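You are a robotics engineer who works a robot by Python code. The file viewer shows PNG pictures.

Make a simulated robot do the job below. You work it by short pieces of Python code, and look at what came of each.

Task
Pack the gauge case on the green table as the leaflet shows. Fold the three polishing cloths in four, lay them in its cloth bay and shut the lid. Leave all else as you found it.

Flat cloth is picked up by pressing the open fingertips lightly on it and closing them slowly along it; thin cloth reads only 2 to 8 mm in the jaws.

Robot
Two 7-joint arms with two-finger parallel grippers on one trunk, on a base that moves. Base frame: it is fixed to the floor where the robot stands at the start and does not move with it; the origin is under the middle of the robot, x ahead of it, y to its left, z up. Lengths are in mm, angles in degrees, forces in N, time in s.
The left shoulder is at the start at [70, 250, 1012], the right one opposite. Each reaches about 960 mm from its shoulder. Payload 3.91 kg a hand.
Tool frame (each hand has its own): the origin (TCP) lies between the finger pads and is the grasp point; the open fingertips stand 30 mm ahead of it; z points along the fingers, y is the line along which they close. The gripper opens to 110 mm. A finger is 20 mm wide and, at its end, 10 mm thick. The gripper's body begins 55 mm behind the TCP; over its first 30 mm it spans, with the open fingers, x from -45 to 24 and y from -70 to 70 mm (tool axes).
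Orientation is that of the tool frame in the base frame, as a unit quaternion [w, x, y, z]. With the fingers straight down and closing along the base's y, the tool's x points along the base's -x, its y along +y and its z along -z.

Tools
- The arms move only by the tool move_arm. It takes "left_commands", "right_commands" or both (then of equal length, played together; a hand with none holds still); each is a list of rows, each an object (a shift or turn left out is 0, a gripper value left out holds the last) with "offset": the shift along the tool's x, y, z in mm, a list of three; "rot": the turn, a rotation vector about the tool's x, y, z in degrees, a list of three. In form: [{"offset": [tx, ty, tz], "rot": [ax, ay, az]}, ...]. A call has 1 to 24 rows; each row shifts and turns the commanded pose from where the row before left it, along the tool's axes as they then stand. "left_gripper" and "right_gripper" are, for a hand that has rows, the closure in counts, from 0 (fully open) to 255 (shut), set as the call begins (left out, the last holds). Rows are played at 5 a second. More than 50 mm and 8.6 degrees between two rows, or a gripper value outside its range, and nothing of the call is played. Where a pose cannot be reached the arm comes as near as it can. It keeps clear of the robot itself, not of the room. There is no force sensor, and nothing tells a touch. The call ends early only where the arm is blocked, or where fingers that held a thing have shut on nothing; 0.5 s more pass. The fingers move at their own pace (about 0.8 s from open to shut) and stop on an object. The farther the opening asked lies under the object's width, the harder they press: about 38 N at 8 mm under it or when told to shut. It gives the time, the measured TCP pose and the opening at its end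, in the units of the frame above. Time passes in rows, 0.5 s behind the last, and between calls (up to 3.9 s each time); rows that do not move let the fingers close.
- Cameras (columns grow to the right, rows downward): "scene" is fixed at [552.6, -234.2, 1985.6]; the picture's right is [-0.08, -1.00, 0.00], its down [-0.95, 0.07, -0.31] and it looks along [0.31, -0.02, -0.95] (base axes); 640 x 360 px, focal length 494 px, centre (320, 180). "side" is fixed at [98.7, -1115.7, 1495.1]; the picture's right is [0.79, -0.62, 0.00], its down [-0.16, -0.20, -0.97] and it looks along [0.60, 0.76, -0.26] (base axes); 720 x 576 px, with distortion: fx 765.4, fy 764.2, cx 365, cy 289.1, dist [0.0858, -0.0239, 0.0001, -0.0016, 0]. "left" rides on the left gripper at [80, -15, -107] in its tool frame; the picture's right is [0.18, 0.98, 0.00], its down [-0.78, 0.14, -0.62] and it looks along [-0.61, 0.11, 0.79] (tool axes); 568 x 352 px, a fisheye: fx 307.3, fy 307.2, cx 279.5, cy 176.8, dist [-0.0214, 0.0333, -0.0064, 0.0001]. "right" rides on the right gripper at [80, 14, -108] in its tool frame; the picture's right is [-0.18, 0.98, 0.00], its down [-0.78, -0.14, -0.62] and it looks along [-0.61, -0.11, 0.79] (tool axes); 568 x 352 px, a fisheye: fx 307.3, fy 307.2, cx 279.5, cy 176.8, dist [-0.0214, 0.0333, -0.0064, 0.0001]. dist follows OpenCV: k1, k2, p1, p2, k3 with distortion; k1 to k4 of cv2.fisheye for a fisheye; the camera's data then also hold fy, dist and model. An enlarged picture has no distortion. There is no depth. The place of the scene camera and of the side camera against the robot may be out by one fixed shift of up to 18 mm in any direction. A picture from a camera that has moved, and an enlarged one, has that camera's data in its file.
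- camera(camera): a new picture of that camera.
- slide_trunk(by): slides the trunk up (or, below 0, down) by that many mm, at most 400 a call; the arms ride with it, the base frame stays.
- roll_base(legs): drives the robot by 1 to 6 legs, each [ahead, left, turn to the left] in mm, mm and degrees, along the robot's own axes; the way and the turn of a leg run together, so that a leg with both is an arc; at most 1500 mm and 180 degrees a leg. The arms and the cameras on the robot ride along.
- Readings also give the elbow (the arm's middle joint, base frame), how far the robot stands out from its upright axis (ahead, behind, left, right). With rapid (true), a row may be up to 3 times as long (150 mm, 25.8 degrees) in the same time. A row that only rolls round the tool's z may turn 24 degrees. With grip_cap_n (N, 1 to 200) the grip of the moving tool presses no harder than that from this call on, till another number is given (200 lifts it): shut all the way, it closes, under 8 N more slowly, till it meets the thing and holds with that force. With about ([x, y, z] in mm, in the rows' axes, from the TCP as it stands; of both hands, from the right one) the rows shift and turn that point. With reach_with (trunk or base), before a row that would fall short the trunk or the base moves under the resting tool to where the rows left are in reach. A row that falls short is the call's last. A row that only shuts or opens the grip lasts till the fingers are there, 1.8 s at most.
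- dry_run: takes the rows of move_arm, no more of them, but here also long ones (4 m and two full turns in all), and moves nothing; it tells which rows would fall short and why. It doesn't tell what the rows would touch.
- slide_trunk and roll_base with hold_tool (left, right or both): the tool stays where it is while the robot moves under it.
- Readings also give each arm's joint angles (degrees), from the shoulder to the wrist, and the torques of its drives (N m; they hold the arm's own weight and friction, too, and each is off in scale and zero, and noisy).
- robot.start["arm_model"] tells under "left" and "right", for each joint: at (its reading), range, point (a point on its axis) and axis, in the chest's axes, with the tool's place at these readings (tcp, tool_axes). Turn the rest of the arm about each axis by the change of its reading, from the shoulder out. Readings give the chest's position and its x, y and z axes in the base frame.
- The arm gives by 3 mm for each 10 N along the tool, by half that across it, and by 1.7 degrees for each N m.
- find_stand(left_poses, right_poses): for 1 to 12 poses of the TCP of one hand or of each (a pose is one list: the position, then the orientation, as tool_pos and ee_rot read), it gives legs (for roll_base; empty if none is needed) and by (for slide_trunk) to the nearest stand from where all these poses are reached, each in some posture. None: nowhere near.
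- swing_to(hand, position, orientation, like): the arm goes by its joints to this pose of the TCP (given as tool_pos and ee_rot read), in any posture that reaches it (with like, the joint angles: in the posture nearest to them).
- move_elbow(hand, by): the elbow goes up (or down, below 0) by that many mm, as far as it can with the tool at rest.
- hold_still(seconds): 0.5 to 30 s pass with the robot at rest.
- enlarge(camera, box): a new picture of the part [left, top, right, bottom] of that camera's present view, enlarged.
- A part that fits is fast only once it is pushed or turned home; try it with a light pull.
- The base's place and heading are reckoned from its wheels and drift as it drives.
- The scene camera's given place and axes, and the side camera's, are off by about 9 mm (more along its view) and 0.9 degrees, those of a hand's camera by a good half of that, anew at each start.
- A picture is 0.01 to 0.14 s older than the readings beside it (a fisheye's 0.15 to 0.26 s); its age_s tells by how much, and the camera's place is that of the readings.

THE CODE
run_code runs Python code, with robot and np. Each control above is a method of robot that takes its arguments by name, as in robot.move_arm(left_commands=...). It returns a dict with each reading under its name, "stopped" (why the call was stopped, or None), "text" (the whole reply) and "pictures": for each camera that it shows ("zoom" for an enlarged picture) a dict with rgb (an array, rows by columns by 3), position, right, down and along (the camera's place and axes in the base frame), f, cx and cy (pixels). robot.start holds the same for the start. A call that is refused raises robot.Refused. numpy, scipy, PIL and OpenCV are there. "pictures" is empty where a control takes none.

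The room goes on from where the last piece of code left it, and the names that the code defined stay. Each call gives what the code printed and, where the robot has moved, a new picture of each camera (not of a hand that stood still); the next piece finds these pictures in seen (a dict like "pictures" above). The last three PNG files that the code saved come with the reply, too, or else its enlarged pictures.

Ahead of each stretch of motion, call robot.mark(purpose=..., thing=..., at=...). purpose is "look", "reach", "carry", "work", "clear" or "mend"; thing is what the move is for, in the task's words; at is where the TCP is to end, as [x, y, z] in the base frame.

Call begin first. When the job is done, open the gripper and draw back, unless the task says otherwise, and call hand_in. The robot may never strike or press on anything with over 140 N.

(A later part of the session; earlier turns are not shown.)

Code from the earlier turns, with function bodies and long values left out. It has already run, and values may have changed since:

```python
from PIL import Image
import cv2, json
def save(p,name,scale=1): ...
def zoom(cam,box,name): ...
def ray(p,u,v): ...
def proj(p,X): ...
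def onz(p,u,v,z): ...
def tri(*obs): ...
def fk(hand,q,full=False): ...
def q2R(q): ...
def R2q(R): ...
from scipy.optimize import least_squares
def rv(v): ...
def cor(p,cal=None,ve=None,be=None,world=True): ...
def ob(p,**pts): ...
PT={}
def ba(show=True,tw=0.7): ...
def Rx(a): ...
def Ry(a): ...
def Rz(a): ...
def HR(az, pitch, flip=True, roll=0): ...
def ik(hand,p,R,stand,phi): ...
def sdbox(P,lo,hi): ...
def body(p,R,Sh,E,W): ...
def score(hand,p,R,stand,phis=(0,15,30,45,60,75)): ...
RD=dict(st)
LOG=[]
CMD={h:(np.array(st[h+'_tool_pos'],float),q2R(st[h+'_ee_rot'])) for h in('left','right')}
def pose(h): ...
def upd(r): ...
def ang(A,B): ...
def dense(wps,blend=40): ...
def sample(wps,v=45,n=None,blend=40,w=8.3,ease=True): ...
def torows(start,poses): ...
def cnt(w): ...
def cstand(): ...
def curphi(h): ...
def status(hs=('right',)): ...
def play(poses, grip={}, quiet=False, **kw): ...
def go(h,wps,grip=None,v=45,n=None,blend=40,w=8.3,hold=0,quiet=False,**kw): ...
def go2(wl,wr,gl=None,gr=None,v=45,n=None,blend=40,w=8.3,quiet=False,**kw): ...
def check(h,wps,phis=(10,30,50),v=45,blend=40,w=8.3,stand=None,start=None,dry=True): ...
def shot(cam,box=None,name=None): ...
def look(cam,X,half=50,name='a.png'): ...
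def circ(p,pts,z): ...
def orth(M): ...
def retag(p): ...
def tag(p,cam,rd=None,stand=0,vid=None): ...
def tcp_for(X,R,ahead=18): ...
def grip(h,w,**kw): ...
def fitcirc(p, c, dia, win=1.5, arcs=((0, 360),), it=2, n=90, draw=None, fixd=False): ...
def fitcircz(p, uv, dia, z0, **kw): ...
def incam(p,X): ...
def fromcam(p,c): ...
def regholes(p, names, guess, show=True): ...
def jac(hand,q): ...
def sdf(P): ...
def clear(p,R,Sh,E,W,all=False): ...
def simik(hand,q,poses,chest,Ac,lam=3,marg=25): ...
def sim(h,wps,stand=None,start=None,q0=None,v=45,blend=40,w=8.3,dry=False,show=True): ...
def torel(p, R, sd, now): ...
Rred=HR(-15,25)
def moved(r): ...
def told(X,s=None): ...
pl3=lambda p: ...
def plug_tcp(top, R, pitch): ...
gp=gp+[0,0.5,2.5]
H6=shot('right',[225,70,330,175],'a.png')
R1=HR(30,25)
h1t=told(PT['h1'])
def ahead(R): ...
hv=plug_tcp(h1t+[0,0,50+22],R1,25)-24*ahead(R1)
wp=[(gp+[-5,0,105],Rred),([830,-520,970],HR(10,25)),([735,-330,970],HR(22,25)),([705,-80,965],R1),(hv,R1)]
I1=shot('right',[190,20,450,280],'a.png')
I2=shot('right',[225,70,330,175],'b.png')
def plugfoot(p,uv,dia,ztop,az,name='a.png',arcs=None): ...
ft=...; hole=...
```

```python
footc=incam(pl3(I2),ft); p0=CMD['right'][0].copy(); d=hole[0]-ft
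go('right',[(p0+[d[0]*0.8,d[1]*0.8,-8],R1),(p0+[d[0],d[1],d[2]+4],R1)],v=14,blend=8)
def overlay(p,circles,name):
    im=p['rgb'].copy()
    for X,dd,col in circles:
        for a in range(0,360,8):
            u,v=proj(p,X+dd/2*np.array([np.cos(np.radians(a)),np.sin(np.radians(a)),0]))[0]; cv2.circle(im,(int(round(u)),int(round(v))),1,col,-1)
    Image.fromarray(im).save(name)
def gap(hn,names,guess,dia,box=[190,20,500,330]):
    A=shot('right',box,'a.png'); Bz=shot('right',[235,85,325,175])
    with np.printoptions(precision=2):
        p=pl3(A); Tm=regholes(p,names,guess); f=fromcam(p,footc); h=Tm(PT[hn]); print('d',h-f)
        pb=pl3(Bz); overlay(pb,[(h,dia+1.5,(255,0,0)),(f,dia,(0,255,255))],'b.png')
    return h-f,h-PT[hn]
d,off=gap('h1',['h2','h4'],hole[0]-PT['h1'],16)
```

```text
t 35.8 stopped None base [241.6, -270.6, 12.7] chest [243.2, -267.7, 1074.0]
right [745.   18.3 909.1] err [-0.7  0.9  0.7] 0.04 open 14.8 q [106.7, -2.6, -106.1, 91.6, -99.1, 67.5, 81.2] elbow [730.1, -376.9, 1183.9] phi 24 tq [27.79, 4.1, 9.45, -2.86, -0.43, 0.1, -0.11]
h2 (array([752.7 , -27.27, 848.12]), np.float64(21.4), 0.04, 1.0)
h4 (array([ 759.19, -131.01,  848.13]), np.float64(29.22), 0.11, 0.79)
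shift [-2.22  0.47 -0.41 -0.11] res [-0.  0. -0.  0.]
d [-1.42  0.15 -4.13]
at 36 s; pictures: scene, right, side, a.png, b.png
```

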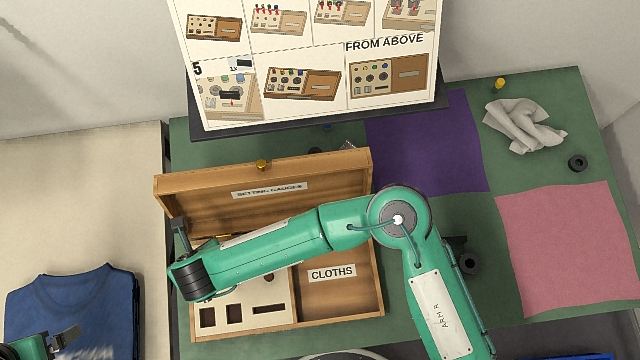

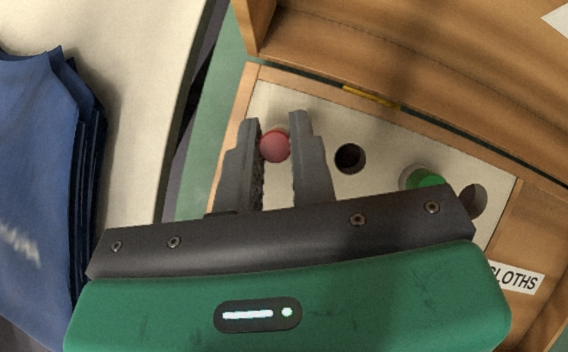

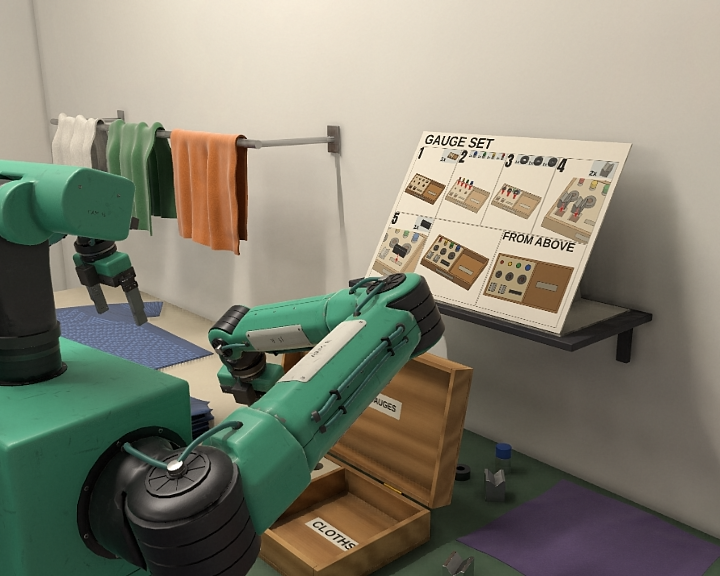

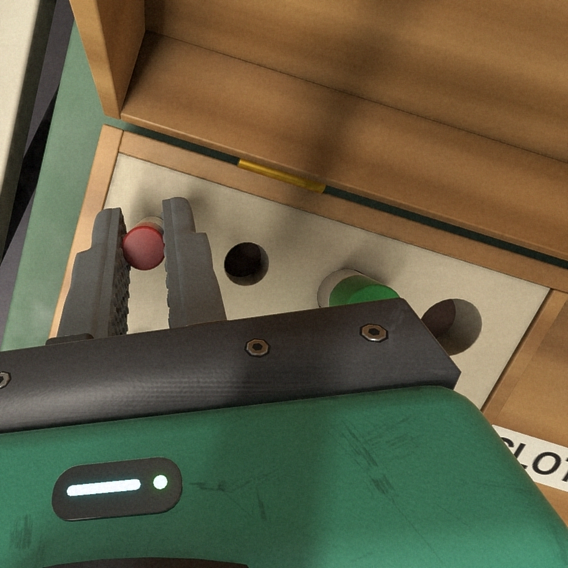

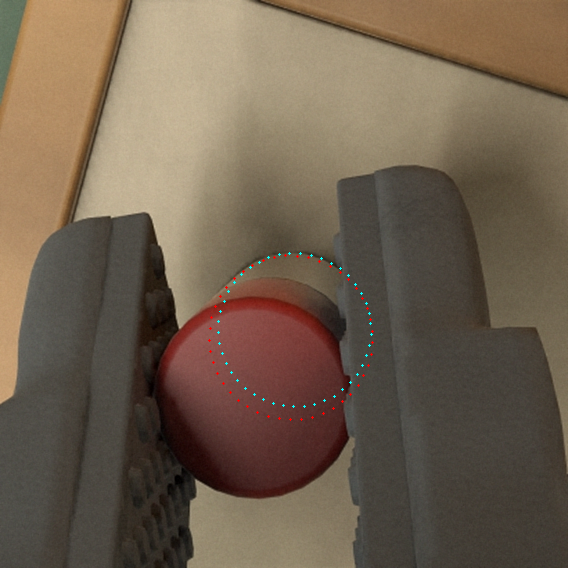

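```python
def nudge(d,dz,h='right'):
    p,R=CMD[h]; q=p+[d[0],d[1],0]
    play({h:[(q-[0,0,dz*0.4],R),(q-[0,0,dz],R)]},quiet=True)
nudge(d,2)
d,off=gap('h1',['h2','h4'],off,16)
def sink(d,zs,h='right'):
    p,R=CMD[h]; q=p+[d[0],d[1],0]; play({h:[(q-[0,0,z],R) for z in zs]})
if np.hypot(d[0],d[1])<0.6:
    sink(d*0.7,(1,3.5,8)); d,off=gap('h1',['h2','h4'],off,16)
```

```text
h2 (array([751.45, -25.31, 848.02]), np.float64(21.32), 0.06, 0.99)
h4 (array([ 757.98, -129.  ,  848.03]), np.float64(29.29), 0.07, 0.76)
shift [-3.46  2.41 -0.59 -0.08] res [-0. -0. -0. -0.]
d [-0.7   1.37 -2.81]
at 36 s; pictures: scene, side, a.png, b.png
```

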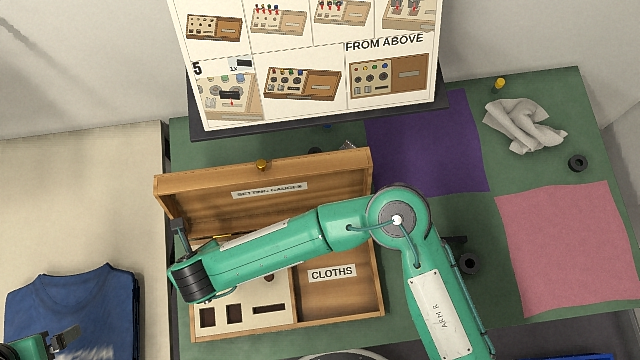

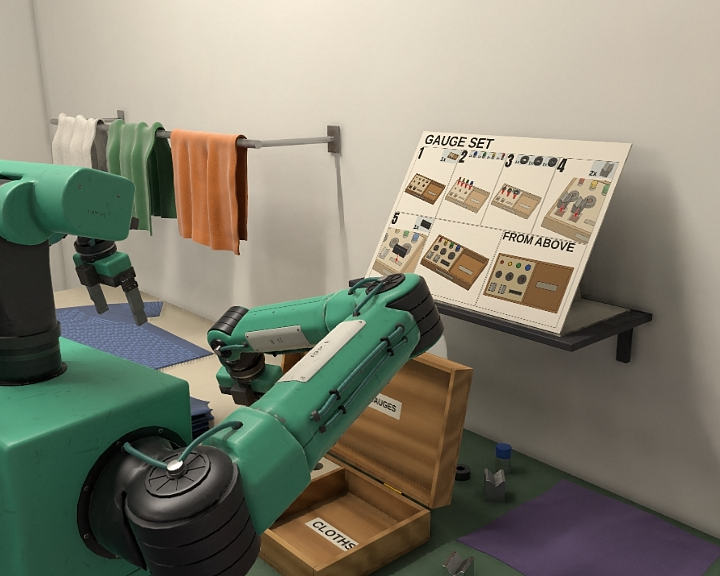

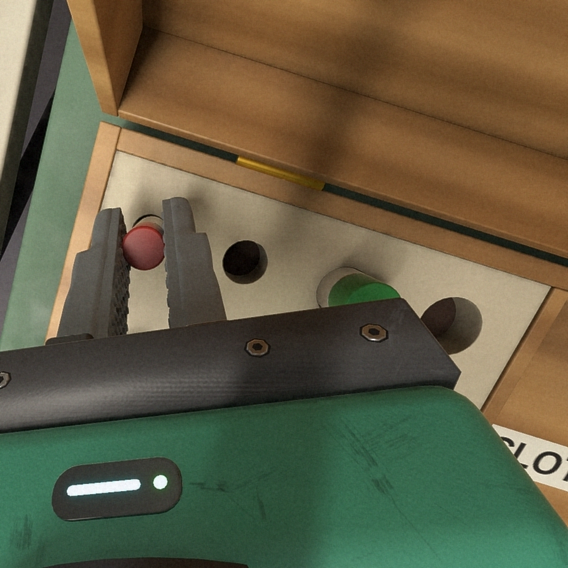

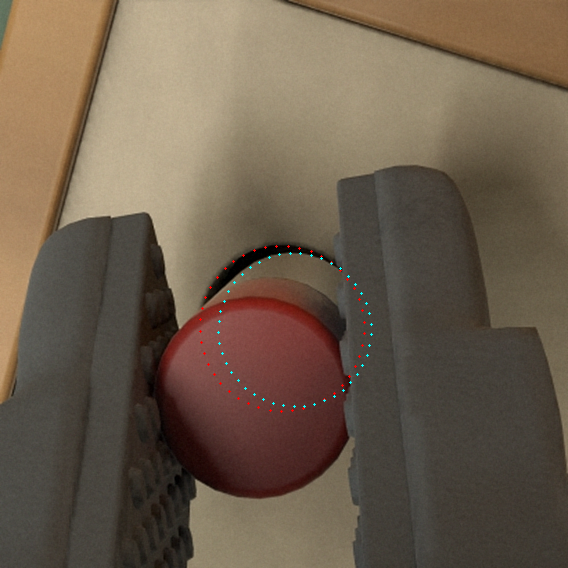

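```python
def Jw(h='right',q=None):
    q=RD[h+'_joint angles'] if q is None else q; J,_,_,_=jac(h,q); A=np.array(RD['chest axes']).T
    return np.vstack([A@J[:3],A@J[3:]])
with np.printoptions(precision=3):
    J=Jw(); Ji=np.linalg.pinv(J); dq=lambda v:np.degrees(Ji@np.r_[v,0,0,0])
    print('approach end',dq([4.5,2.1,-10.5])); print('nudge',dq([-1.42,0.15,-2])); print('down',dq([0,0,-2])); print('+y',dq([0,1,0])); print('+x',dq([1,0,0]))
    print('mm per 0.1 deg at the foot'); R=CMD['right'][1]; ax=J[3:]/300; ft_=R[:,2]*18-np.array([0,0,42]); Jf=J[:3]+np.cross(ax.T,ft_).T; print(Jf*np.radians(0.1))
    for l in LOG[-4:]: print(l['right_joint angles'],l['right_tool_pos'])
    Bz=shot('right',[235,85,325,175]); pb=pl3(Bz); f=fromcam(pb,footc); im=pb['rgb'].copy()
    c=fitcirc(pb,f+d+[0.3,0.2,0],17.47,arcs=((-5,100),),fixd=True,win=0.6,it=1,n=180,draw=im); print(c,c[0]-f); Image.fromarray(im).save('a.png')
```

```text
approach end [-0.952 -0.347 -0.765 -0.894 -0.764 -0.731 -0.197]
nudge [-0.108 -0.106 -0.121  0.146 -0.198 -0.068  0.316]
down [-0.145 -0.04  -0.142  0.005 -0.175 -0.116  0.112]
+y [-0.027 -0.134  0.018 -0.184  0.032  0.011 -0.054]
+x [-0.029  0.032 -0.013 -0.119  0.02  -0.033 -0.149]
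mm per 0.1 deg at the foot
[[ 0.379  0.844 -0.36  -0.753 -0.353  0.161 -0.015]
 [ 0.089 -0.531  0.551 -0.171 -0.123 -0.398  0.027]
 [ 0.852  0.212  0.66  -0.242 -0.14  -0.022  0.   ]]
[109.0, 74.3, -123.1, 68.0, -89.3, 54.5, 23.0] [1011.1, -857.8, 858.6]
[109.1, -2.0, -104.7, 95.8, -98.1, 68.9, 84.2] [721.3, 10.1, 927.4]
[106.7, -2.6, -106.1, 91.6, -99.1, 67.5, 81.2] [745.0, 18.3, 909.1]
[106.6, -2.8, -106.1, 91.8, -99.2, 67.5, 81.5] [743.2, 19.0, 907.8]
(array([748.429,  22.432, 847.854]), 17.47, 0.03, 0.94) [-0.546  1.364 -2.815]
at 36 s; pictures: a.png
```

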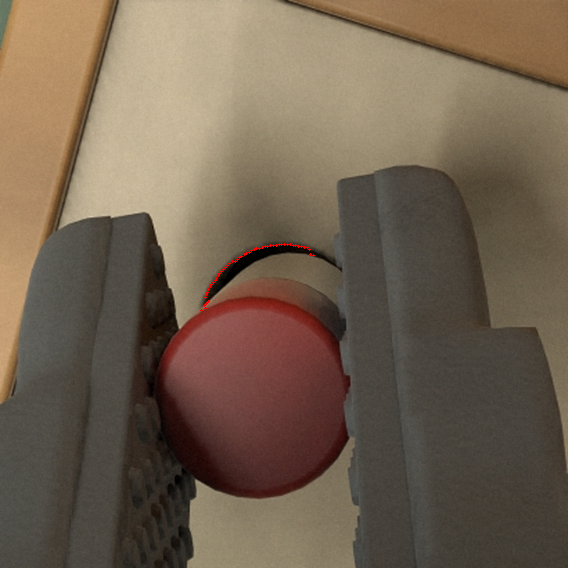

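```python
print(RD['time'])
r=robot.hold_still(seconds=1.0); upd(r); status()
d,off=gap('h1',['h2','h4'],off,16)
```

```text
36.3
t 37.3 stopped None base [241.6, -270.6, 12.7] chest [243.1, -267.6, 1074.0]
right [743.2  18.9 907.8] err [-1.1  1.4  1.4] 0.13 open 14.8 q [106.6, -2.8, -106.1, 91.8, -99.2, 67.5, 81.5] elbow [729.0, -376.0, 1182.8] phi 24 tq [27.37, 4.55, 9.26, -3.15, -0.58, 0.02, 0.0]
h2 (array([751.91, -25.58, 847.85]), np.float64(21.43), 0.06, 0.99)
h4 (array([ 758.47, -129.61,  847.86]), np.float64(29.45), 0.09, 0.82)
shift [-2.93  2.28 -0.12 -0.08] res [-0.  0.  0. -0.]
d [-0.13  1.21 -2.35]
at 37 s; pictures: scene, side, a.png, b.png
```

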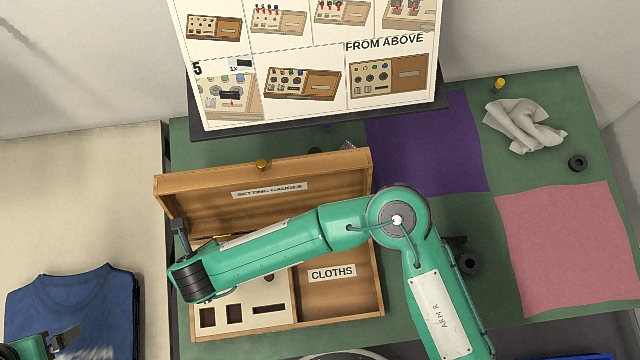

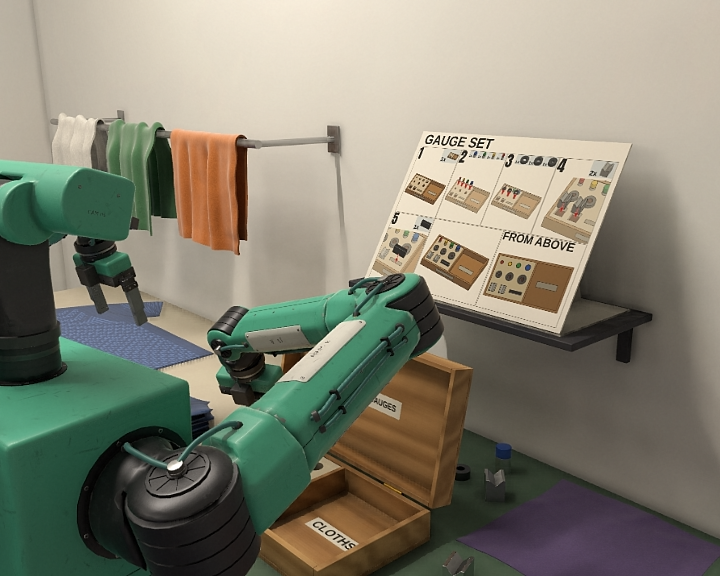

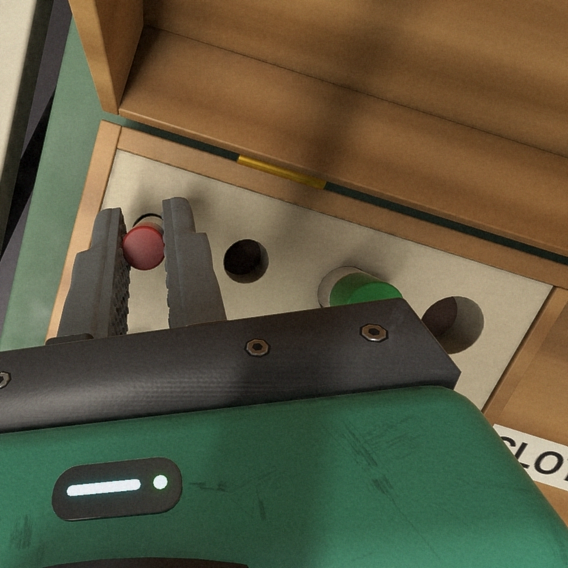

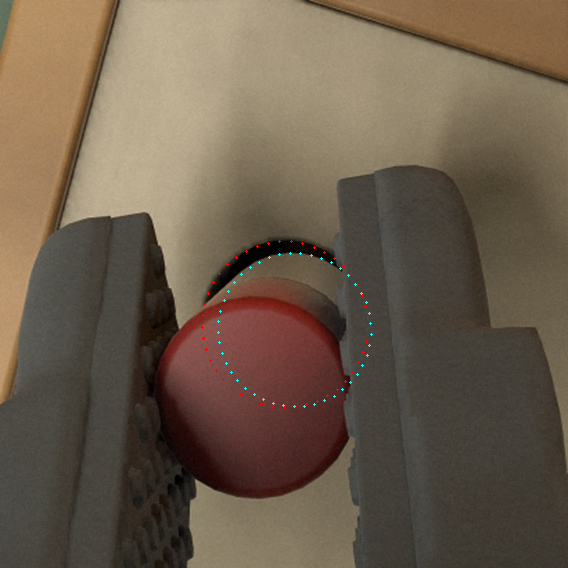

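```python
def settle(s=0.7): upd(robot.hold_still(seconds=s))
nudge([0.0,1.25],0.6); settle()
d,off=gap('h1',['h2','h4'],off,16)
if np.hypot(d[0]+0.15,d[1])<0.55:
    sink((d+[0.15,0,0])*0.7,(1,3.5,8)); settle(0.5); d,off=gap('h1',['h2','h4'],off,16)
```

```text
h2 (array([752.  , -25.46, 848.31]), np.float64(21.43), 0.04, 0.98)
h4 (array([ 758.5 , -129.24,  848.32]), np.float64(29.31), 0.07, 0.77)
shift [-2.91  2.3  -0.13 -0.11] res [ 0. -0.  0.  0.]
d [ 0.14 -0.02 -1.06]
t 39.6 stopped None base [241.6, -270.6, 12.7] chest [243.1, -267.5, 1074.0]
right [743.4  20.  897.9] err [-1.1  1.3  0.1] 0.14 open 14.8 q [105.8, -3.1, -106.8, 91.5, -100.0, 67.0, 81.9] elbow [729.9, -374.0, 1177.9] phi 24 tq [27.4, 4.32, 9.53, -2.81, -0.61, -0.11, -0.05]
h2 (array([751.9 , -25.48, 848.3 ]), np.float64(21.45), 0.05, 1.0)
h4 (array([ 758.37, -129.2 ,  848.31]), np.float64(29.3), 0.07, 0.82)
shift [-3.04  2.25 -0.24 -0.12] res [ 0.  0. -0.  0.]
d [-0.63  0.22  7.12]
at 40 s; pictures: scene, right, side, a.png, b.png
```

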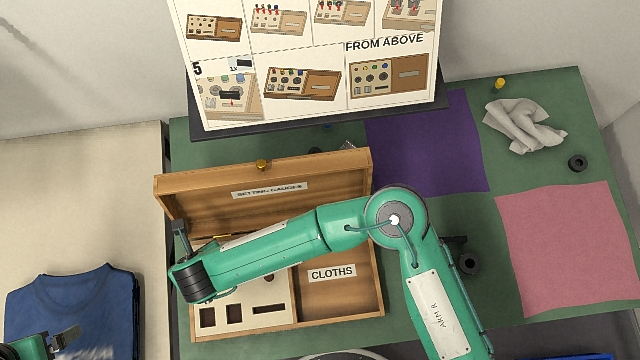

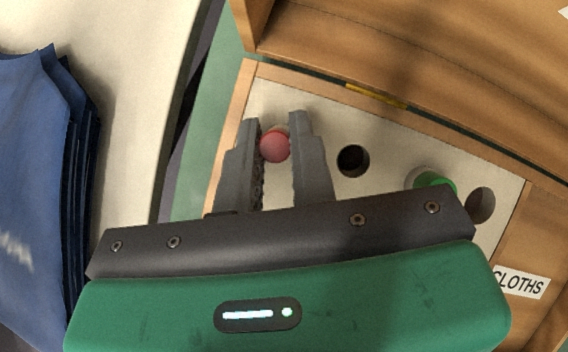

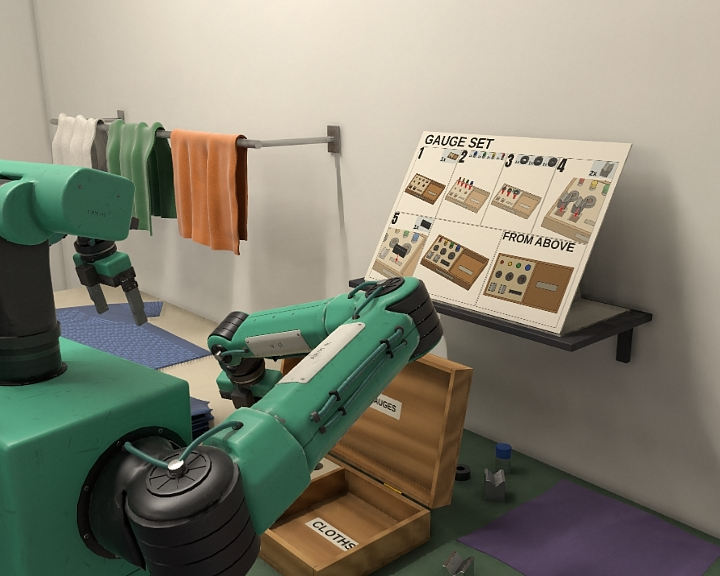

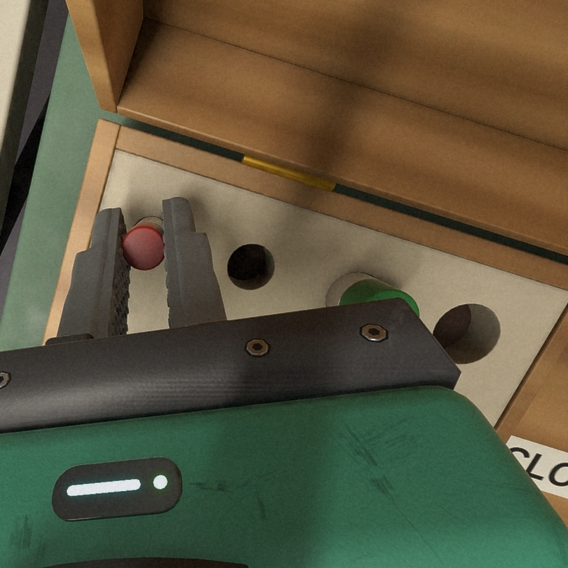

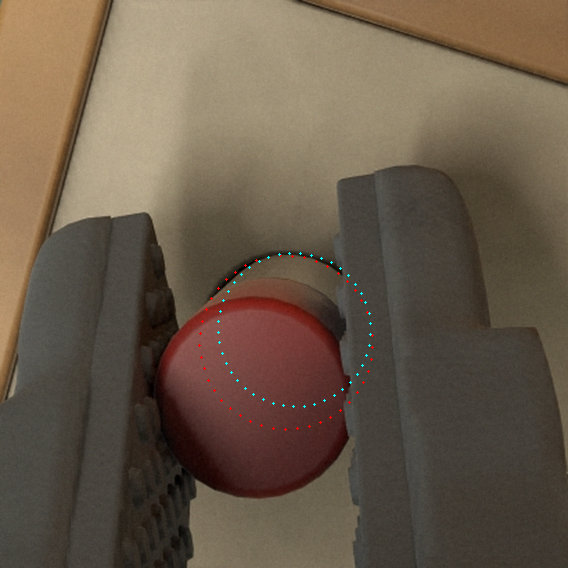

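```python
sink([-0.3,0.1],(5,10,12.5))
Ry_=HR(-5,35); gy=plug_tcp([1136.8,-725.5,849.5],Ry_,35); hy=gy+[-28,2,62]
robot.mark(purpose='clear',thing='red plug gauge',at=(CMD['right'][0]+[-15,-10,80]).tolist())
play({'right':[CMD['right']]},{'right':32},quiet=True)
p0=CMD['right'][0].copy()
wp=[(p0+[-8,-4,80],R1),([715,-110,965],R1),([742,-330,960],HR(22,28)),([850,-545,950],HR(8,32)),(hy+[-50,10,25],Ry_),(hy,Ry_)]
sim('right',wp,blend=40,v=48,dry=True)
robot.mark(purpose='reach',thing='yellow plug gauge',at=gy.tolist())
go('right',wp,blend=40,v=48); settle()
J1=shot('right',[205,40,365,200],'a.png')
p=pl3(J1); print(fitcircz(p,proj(p,[1136.8,-725.5,849.5])[0],20,849.5,win=3,it=3))
```

```text
t 41.0 stopped None base [241.6, -270.6, 12.7] chest [243.1, -267.6, 1074.0]
right [743.1  20.1 885.8] err [-1.1  1.3  0.5] 0.13 open 14.8 q [104.9, -3.4, -107.5, 91.5, -101.2, 66.3, 82.6] elbow [731.1, -370.9, 1170.8] phi 24 tq [26.86, 3.34, 9.43, -2.9, -0.57, 0.05, -0.01]
right rows 22 err 0.0 jmargin [50. 20. 29.  8. 55. 44. 86.] end q [ 107.   63. -118.   68.  -93.   49.   27.] elbow [ 631. -791. 1124.] 
    {'lid': (42, 'cam', 0), 'wall': (53, 'cam', 21), 'shelf': (63, 'cam', 14), 'plugs': (68, 'grip', 0)}
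    dry: every row is in reach
t 47.0 stopped None base [241.6, -270.6, 12.8] chest [243.7, -270.2, 1074.3]
right [1097.9 -720.8  917.4] err [-0.6  1.8  0.6] 0.22 open 31.9 q [107.5, 62.8, -117.9, 69.0, -94.1, 49.4, 28.0] elbow [629.0, -795.0, 1125.9] phi 15 tq [23.2, -5.35, 8.79, -2.0, -0.38, -0.49, 0.02]
(array([1135.4, -726.3,  852. ]), 0.04, 0.8)
at 48 s; pictures: scene, right, side, a.png
```

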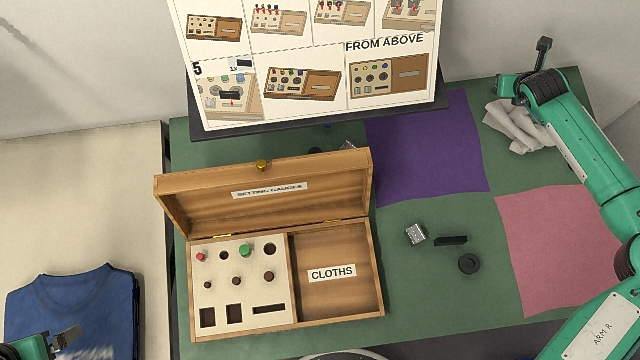

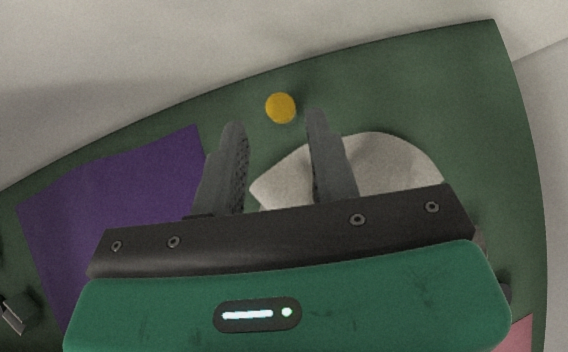

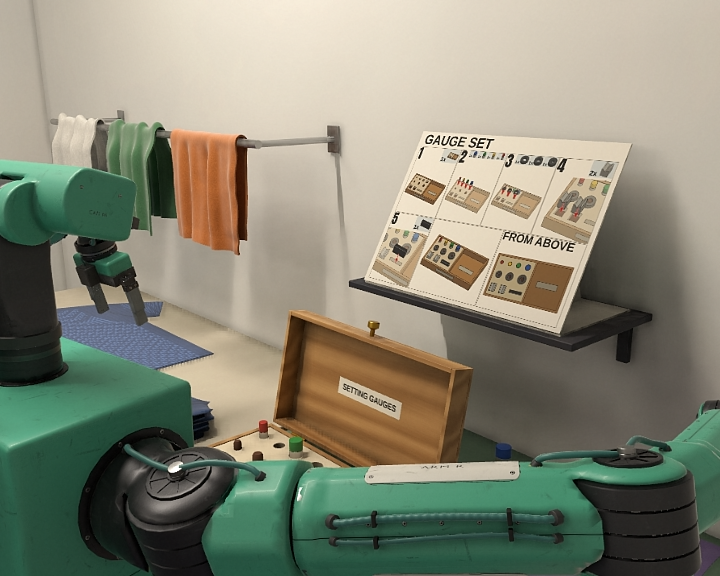

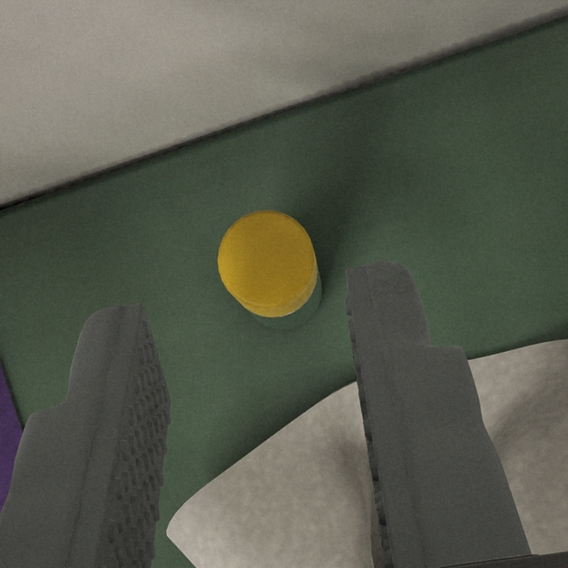

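```python
def bias(p,h='right'): return p['tp']-CMD[h][0]
def plug_tcp(top,R,pitch):
    a=np.radians(pitch); d=24-(12*np.cos(a)+10*np.sin(a))
    return np.array(top,float)-[0,0,d]-18*R[:,2]
print(bias(J1)); gy=plug_tcp([1135.4,-726.3,851],Ry_,35)-bias(J1)
print('wall',onz(pl3(J1),284,110,800))
wp=[(gy+[-6,0,26],Ry_),(gy,Ry_)]; sim('right',wp)
go('right',wp,grip=42,v=24,blend=12,quiet=True)
J2=shot('right',[225,70,330,175],'a.png')
p=pl3(J2); t=fitcircz(p,proj(p,[1135.4,-726.3,851])[0],20,851,win=3,it=3); tt=J2['tR'].T@(t[0]-J2['tp']); print(t,tt)
if abs(tt[1])<3: grip('right',0); J3=shot('right',[225,70,330,175],'b.png')
```

```text
[-0.   0.6  1. ]
wall [1180.2 -737.2  800. ]
right rows 2 err 0.0 jmargin [ 67.  81.  29.  57.  73.  69. 146.] end q [  99.   58. -118.   59.  -89.   42.   24.] elbow [ 661. -769. 1101.] 
    {'wall': (26, 'cam', 1), 'table': (77, 'grip', 1)}
(array([1136.5, -727.1,  846. ]), 0.03, 0.88) [ 2.8  1.1 15.3]
t 49.6 stopped None base [241.6, -270.6, 12.8] chest [243.4, -270.1, 1073.3]
right [1125.1 -724.   857.1] err [-0.1  2.   0.8] 0.24 open 19.2 q [100.2, 57.7, -119.1, 59.9, -88.7, 42.3, 24.2] elbow [658.1, -769.0, 1104.0] phi 21 tq [24.56, -2.85, 8.12, -2.98, -0.24, -0.42, -0.08]
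at 50 s; pictures: scene, right, side, a.png, b.png
```

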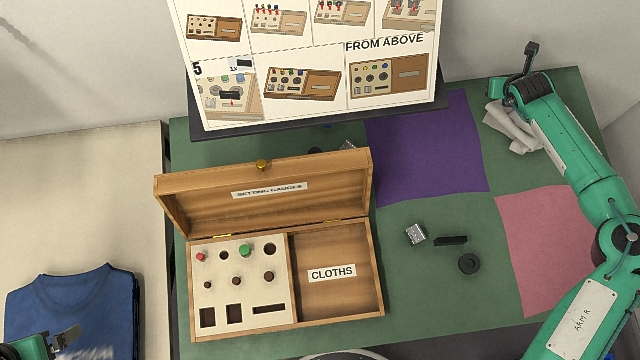

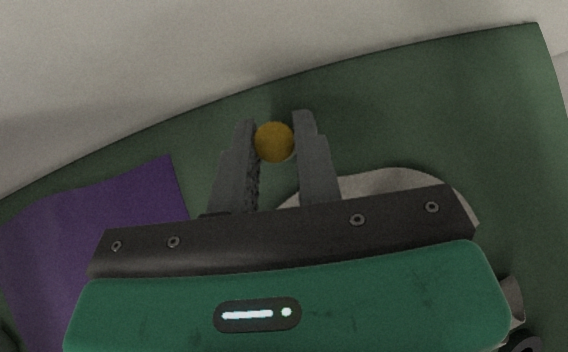

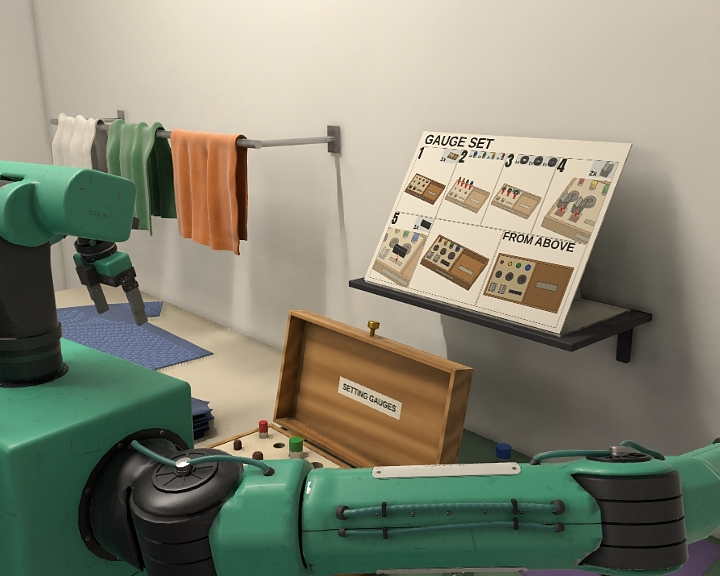

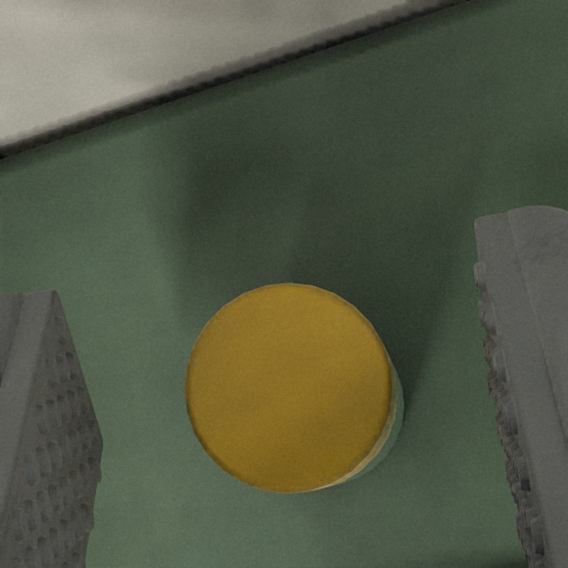

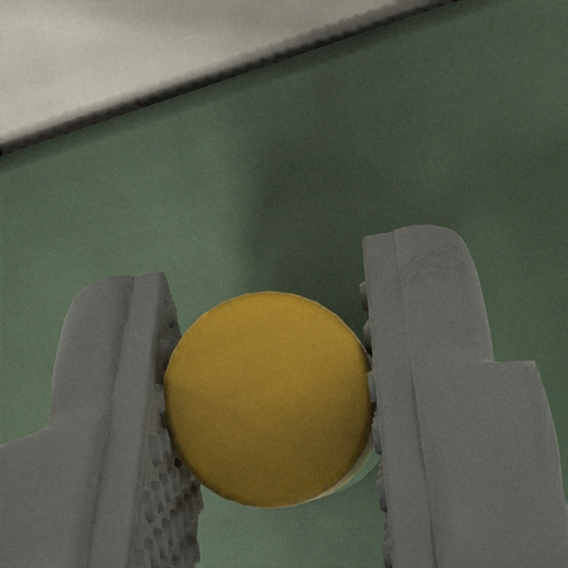

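```python
p=pl3(J3); t=fitcircz(p,(268,399),20,849,win=1.2,arcs=((-55,45),(120,200))); topt=J3['tR'].T@(t[0]-J3['tp']); print(t,topt)
def held_tcp(X,R,pt): return np.array(X,float)-R@pt-np.array([-0.7,1.0,0.8])
OFF=np.array([-3.0,2.3,-0.2])   # case in the told frame at this stand, minus the fitted model
R2=HR(25,35); h2t=PT['h2']+OFF
hv=held_tcp(h2t+[0,0,50+24]-27*ahead(R2),R2,topt)
wp=[(gy+[-12,0,95],Ry_),([860,-545,965],HR(8,35)),([752,-330,965],HR(20,35)),([712,-120,965],R2),(hv+[-4,-10,20],R2),(hv,R2)]
sim('right',wp,blend=35,v=48,dry=True)
robot.mark(purpose='carry',thing='yellow plug gauge',at=held_tcp(h2t+[0,0,30],R2,topt).tolist())
go('right',wp,blend=35,v=48); settle(1.0)
I1=shot('right',[130,10,450,330],'a.png'); I2=shot('right',[225,70,330,175],'b.png')
```

```text
(array([1135.4, -725.4,  851.3]), 0.02, 0.98) [ 4.6 -0.4 10.8]
right rows 21 err 0.0 jmargin [46. 26. 26.  7. 51. 42. 72.] end q [ 110.    3. -107.  109. -112.   72.  100.] elbow [ 736. -418. 1208.] 
    {'wall': (30, 'cam', 0), 'shelf': (56, 'cam', 7), 'lid': (68, 'cam', 11), 'leaflet': (87, 'cam', 7), 'plugs': (89, 'grip', 20)}
    dry: every row is in reach
t 54.9 stopped None base [241.6, -270.6, 12.8] chest [243.2, -267.7, 1074.6]
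right [718.4 -41.4 928. ] err [-0.8  1.1  0.4] 0.07 open 19.2 q [109.9, 3.6, -106.2, 109.0, -112.3, 72.5, 100.0] elbow [734.0, -420.9, 1205.9] phi 25 tq [25.38, 3.92, 9.39, -2.91, -0.77, 0.1, -0.09]
at 56 s; pictures: scene, right, side, a.png, b.png
```

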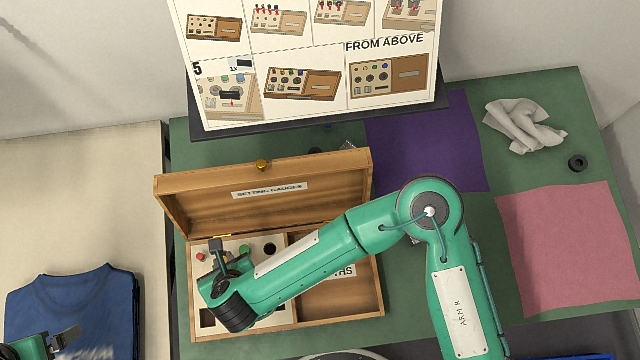

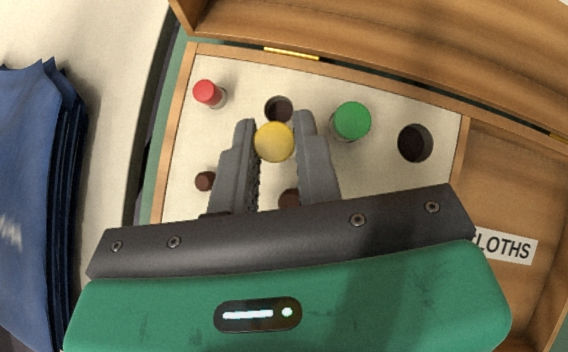

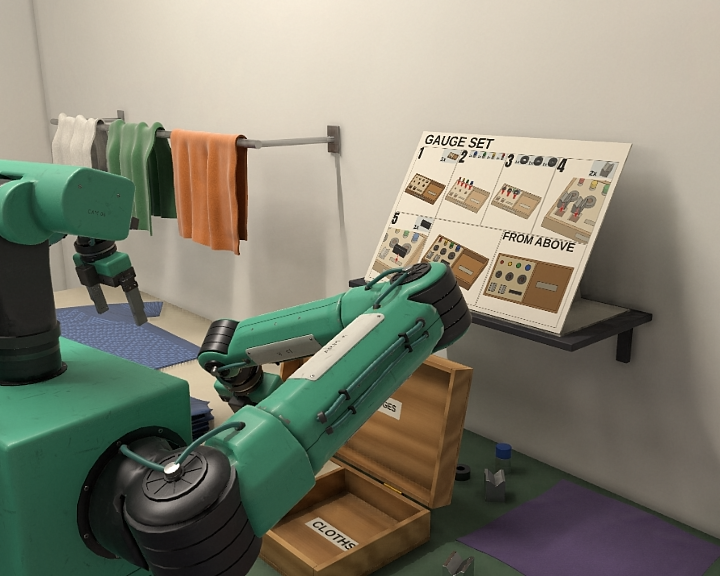

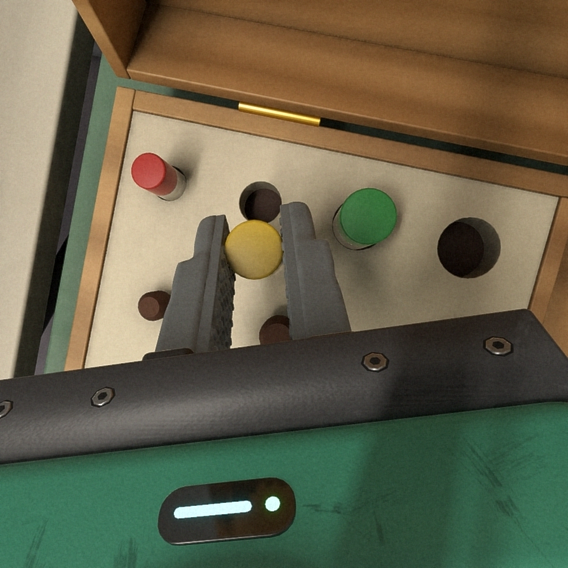

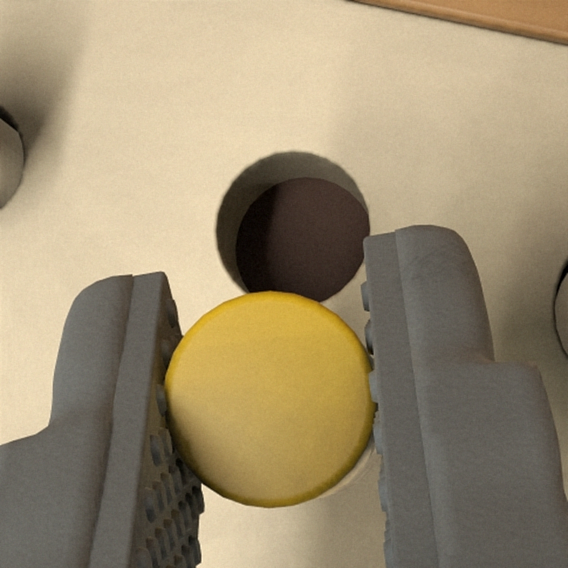

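```python
with np.printoptions(precision=2):
    p=pl3(I2); t=fitcircz(p,(268,399),20,922,win=1.2,arcs=((-25,75),(150,230))); print('top',t,I2['tR'].T@(t[0]-I2['tp']))
    ft=t[0]-[0,0,50]; print('foot arc',fitcirc(p,ft,20,arcs=((235,275),),fixd=True,win=0.5,it=1,n=180))
    hole=fitcircz(p,(293,229),21.47,848,arcs=((-30,130),)); print('hole',hole)
    pw=pl3(I1); Tm=regholes(pw,['h4'],OFF,show=False) if False else None
    c2=fitcirc(pw,hole[0],21.45,arcs=((-30,130),),fixd=True); c4=fitcirc(pw,PT['h4']+hole[0]-PT['h2'],29.45); print(c2,c4)
    z=hole[0][2]; r_=fitcirc(pw,onz(pw,149,171,z+30),16,arcs=((-30,200),)); g_=fitcirc(pw,onz(pw,369,214,z+30),24,arcs=((-130,90),)); print(r_,g_)
    sh=c2[0]-PT['h2']; print(sh,c4[0]-PT['h4'])
LM={'redtop':(r_[0]-sh,16,((-30,200),)),'greentop':(g_[0]-sh,24,((-130,90),)),'h4':(c4[0]-sh,29.45,((0,360),))}
def reg(p,names,guess,show=True,draw=None):
    U=[];P=[]
    for n in names:
        X,dd,arcs=LM[n]; c=fitcirc(p,X+guess,dd,win=2.0,it=3,arcs=arcs,draw=draw); U.append(proj(p,c[0])[0]); P.append(X)
        if show: print(n,c)
    P=np.array(P);U=np.array(U); m=P.mean(0)
    T=lambda x,X:(np.array(X)-m)@Rz(x[3]).T+m+x[:3]
    s=least_squares(lambda x:(proj(p,T(x,P))-U).ravel(),np.r_[guess,0.])
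    if show: print('shift',s.x,'res',s.fun)
    return lambda X:T(s.x,X)
def gap(hn,names,guess,dia,box=[130,10,450,330]):
    A=shot('right',box); Bz=shot('right',[235,85,325,175])
    with np.printoptions(precision=2):
        p=pl3(A); im=p['rgb'].copy(); Tm=reg(p,names,guess,draw=im); Image.fromarray(im).save('a.png'); f=fromcam(p,footc); h=Tm(PT[hn]); print('d',h-f)
        pb=pl3(Bz); overlay(pb,[(h,dia+1.5,(255,0,0)),(f,dia,(0,255,255))],'b.png')
    return h-f,h-PT[hn]
footc=incam(pl3(I2),ft); p0=CMD['right'][0].copy(); d=hole[0]-ft; print(d)
go('right',[(p0+[d[0]*0.95,d[1]*0.95,-9],R2),(p0+[d[0],d[1],d[2]+4],R2)],v=12,blend=6); settle()
d,off=gap('h2',['redtop','greentop','h4'],sh,20)
```

```text
top (array([728.04, -37.85, 922.51]), 0.01, 0.98) [ 4.68 -0.32 10.68]
foot arc (array([727.49, -37.53, 872.51]), 20.0, 0.21, 0.65)
hole (array([752.22, -25.66, 849.73]), 0.02, 1.0)
(array([752.3 , -25.5 , 849.73]), 21.45, 0.03, 1.0) (array([ 758.78, -128.66,  849.74]), np.float64(29.19), 0.04, 1.0)
(array([748.87,  21.94, 879.73]), np.float64(15.83), 0.04, 0.95) (array([755.6 , -75.28, 879.73]), np.float64(23.84), 0.04, 0.95)
[-2.51  2.27  1.3 ] [-2.73  2.88  1.3 ]
[ 24.2  12.2 -22.8]
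t 57.2 stopped None base [241.6, -270.6, 12.7] chest [243.3, -267.8, 1075.2]
right [742.5 -28.9 909.5] err [-0.9  1.4  0.7] 0.07 open 19.2 q [107.8, 2.6, -108.2, 104.5, -113.8, 70.0, 97.8] elbow [737.1, -413.1, 1191.9] phi 25 tq [26.06, 2.94, 9.79, -3.28, -0.85, 0.13, -0.08]
redtop (array([749.35,  21.92, 879.73]), np.float64(15.86), 0.03, 0.98)
greentop (array([756.04, -74.97, 879.73]), np.float64(23.67), 0.04, 0.98)
h4 (array([ 758.95, -128.61,  849.74]), np.float64(29.39), 0.09, 0.71)
shift [-2.13  2.37  1.08 -0.09] res [-0.11 -0.12  0.34  0.36 -0.27 -0.28]
d [ 0.1  -0.19 -3.79]
at 58 s; pictures: scene, right, side, a.png, b.png
```

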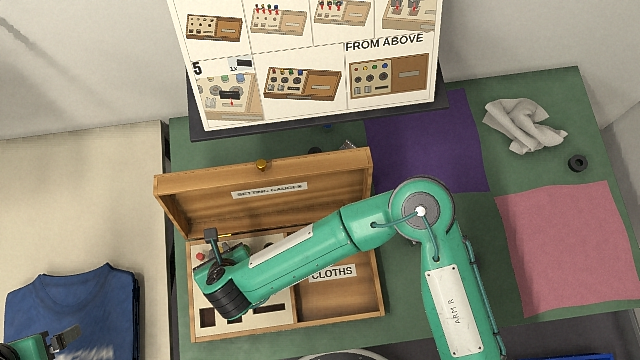

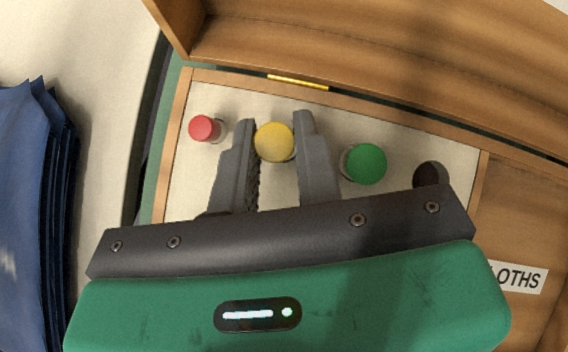

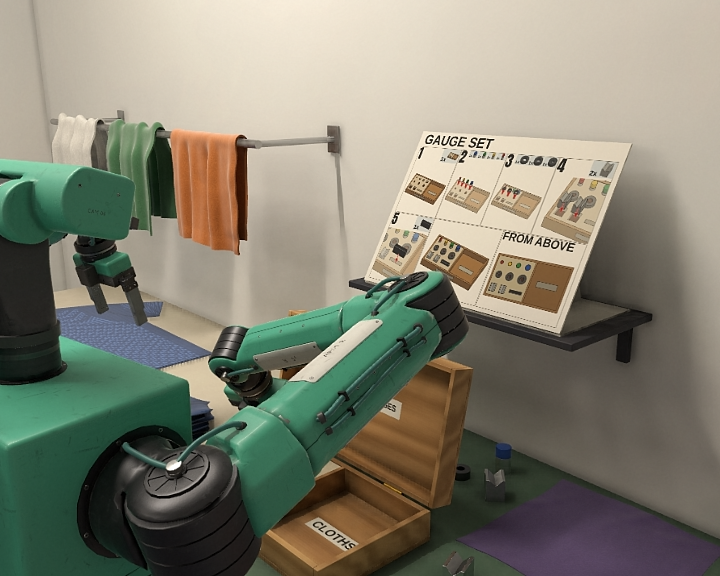

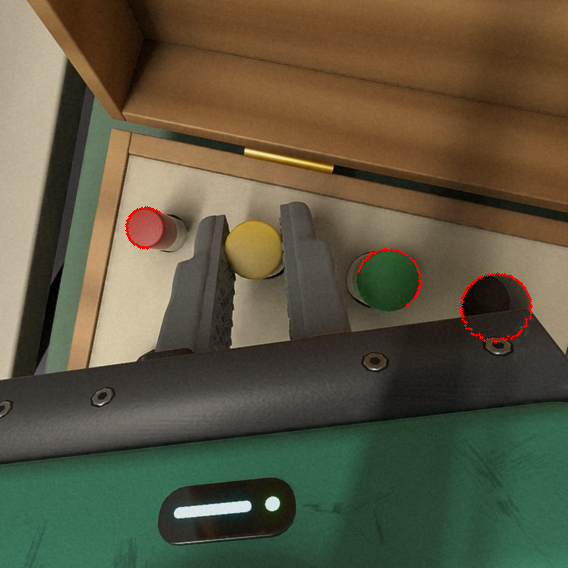

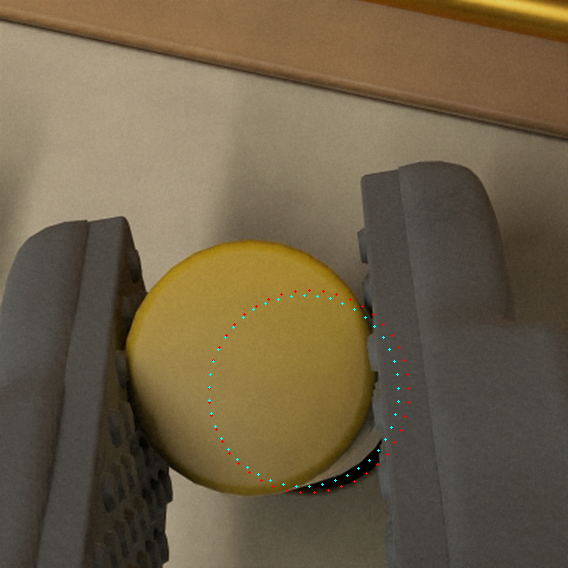

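```python
Bz=shot('right',[255,125,305,175])
tiles=[]
for P_ in (J3,I2,Bz):
    p=pl3(P_); f=fromcam(p,footc); im=cv2.resize(p['rgb'],None,fx=3,fy=3,interpolation=cv2.INTER_CUBIC)
    for a in range(0,360,10):
        u,v=proj(p,f+10*np.array([np.cos(np.radians(a)),np.sin(np.radians(a)),0]))[0]; cv2.circle(im,(int(round(3*u+1)),int(round(3*v+1))),1,(255,0,0),-1)
    u,v=(proj(p,f)[0]*3).astype(int); s=int(3*p['f']/1600*110); t_=im[v:v+s,u:u+s]; tiles.append(cv2.resize(t_,(420,420)))
Image.fromarray(np.clip(np.hstack(tiles)*1.3,0,255).astype(np.uint8)).save('a.png')
```

```text
at 58 s; pictures: a.png
```

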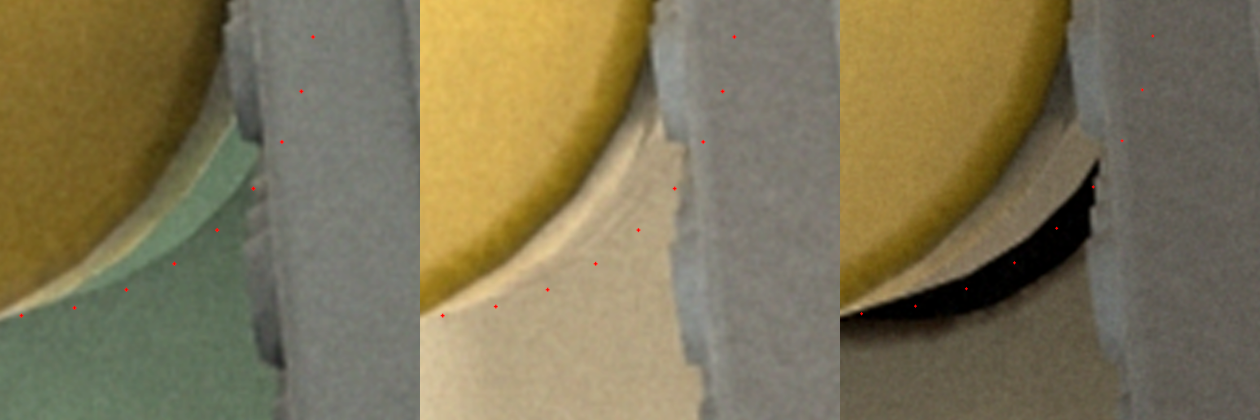

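```python
pb=pl3(Bz); footc=incam(pb,fromcam(pb,footc)+[0.08,0.55,0])
p0=CMD['right'][0].copy()
sink([0.0,-0.72],(1,2.5,5,9.5)); settle(0.5)
d,off=gap('h2',['redtop','greentop'],off,20)
p=pl3(shot('right',[225,70,330,175])); t=fitcircz(p,(268,399),20,895,win=1.2,arcs=((-25,75),(150,230))); print('top in tool',p['tR'].T@(t[0]-p['tp']))
```

```text
t 58.9 stopped None base [241.6, -270.6, 12.7] chest [243.3, -267.7, 1075.2]
right [743.6 -29.2 899.9] err [0.2 1.8 0.6] 0.08 open 19.2 q [107.0, 2.5, -108.9, 104.4, -114.9, 69.7, 98.3] elbow [738.9, -412.0, 1186.0] phi 25 tq [26.26, 3.55, 9.72, -2.61, -0.79, 0.09, -0.05]
redtop (array([749.25,  22.21, 879.51]), np.float64(15.81), 0.04, 0.98)
greentop (array([755.98, -74.66, 879.51]), np.float64(23.61), 0.04, 0.95)
shift [-2.12  2.77  0.5   0.02] res [-0.  0.  0.  0.]
d [0.18 0.52 4.94]
top in tool [ 4.5 -0.4 10.9]
at 59 s; pictures: scene, right, side, a.png, b.png
```

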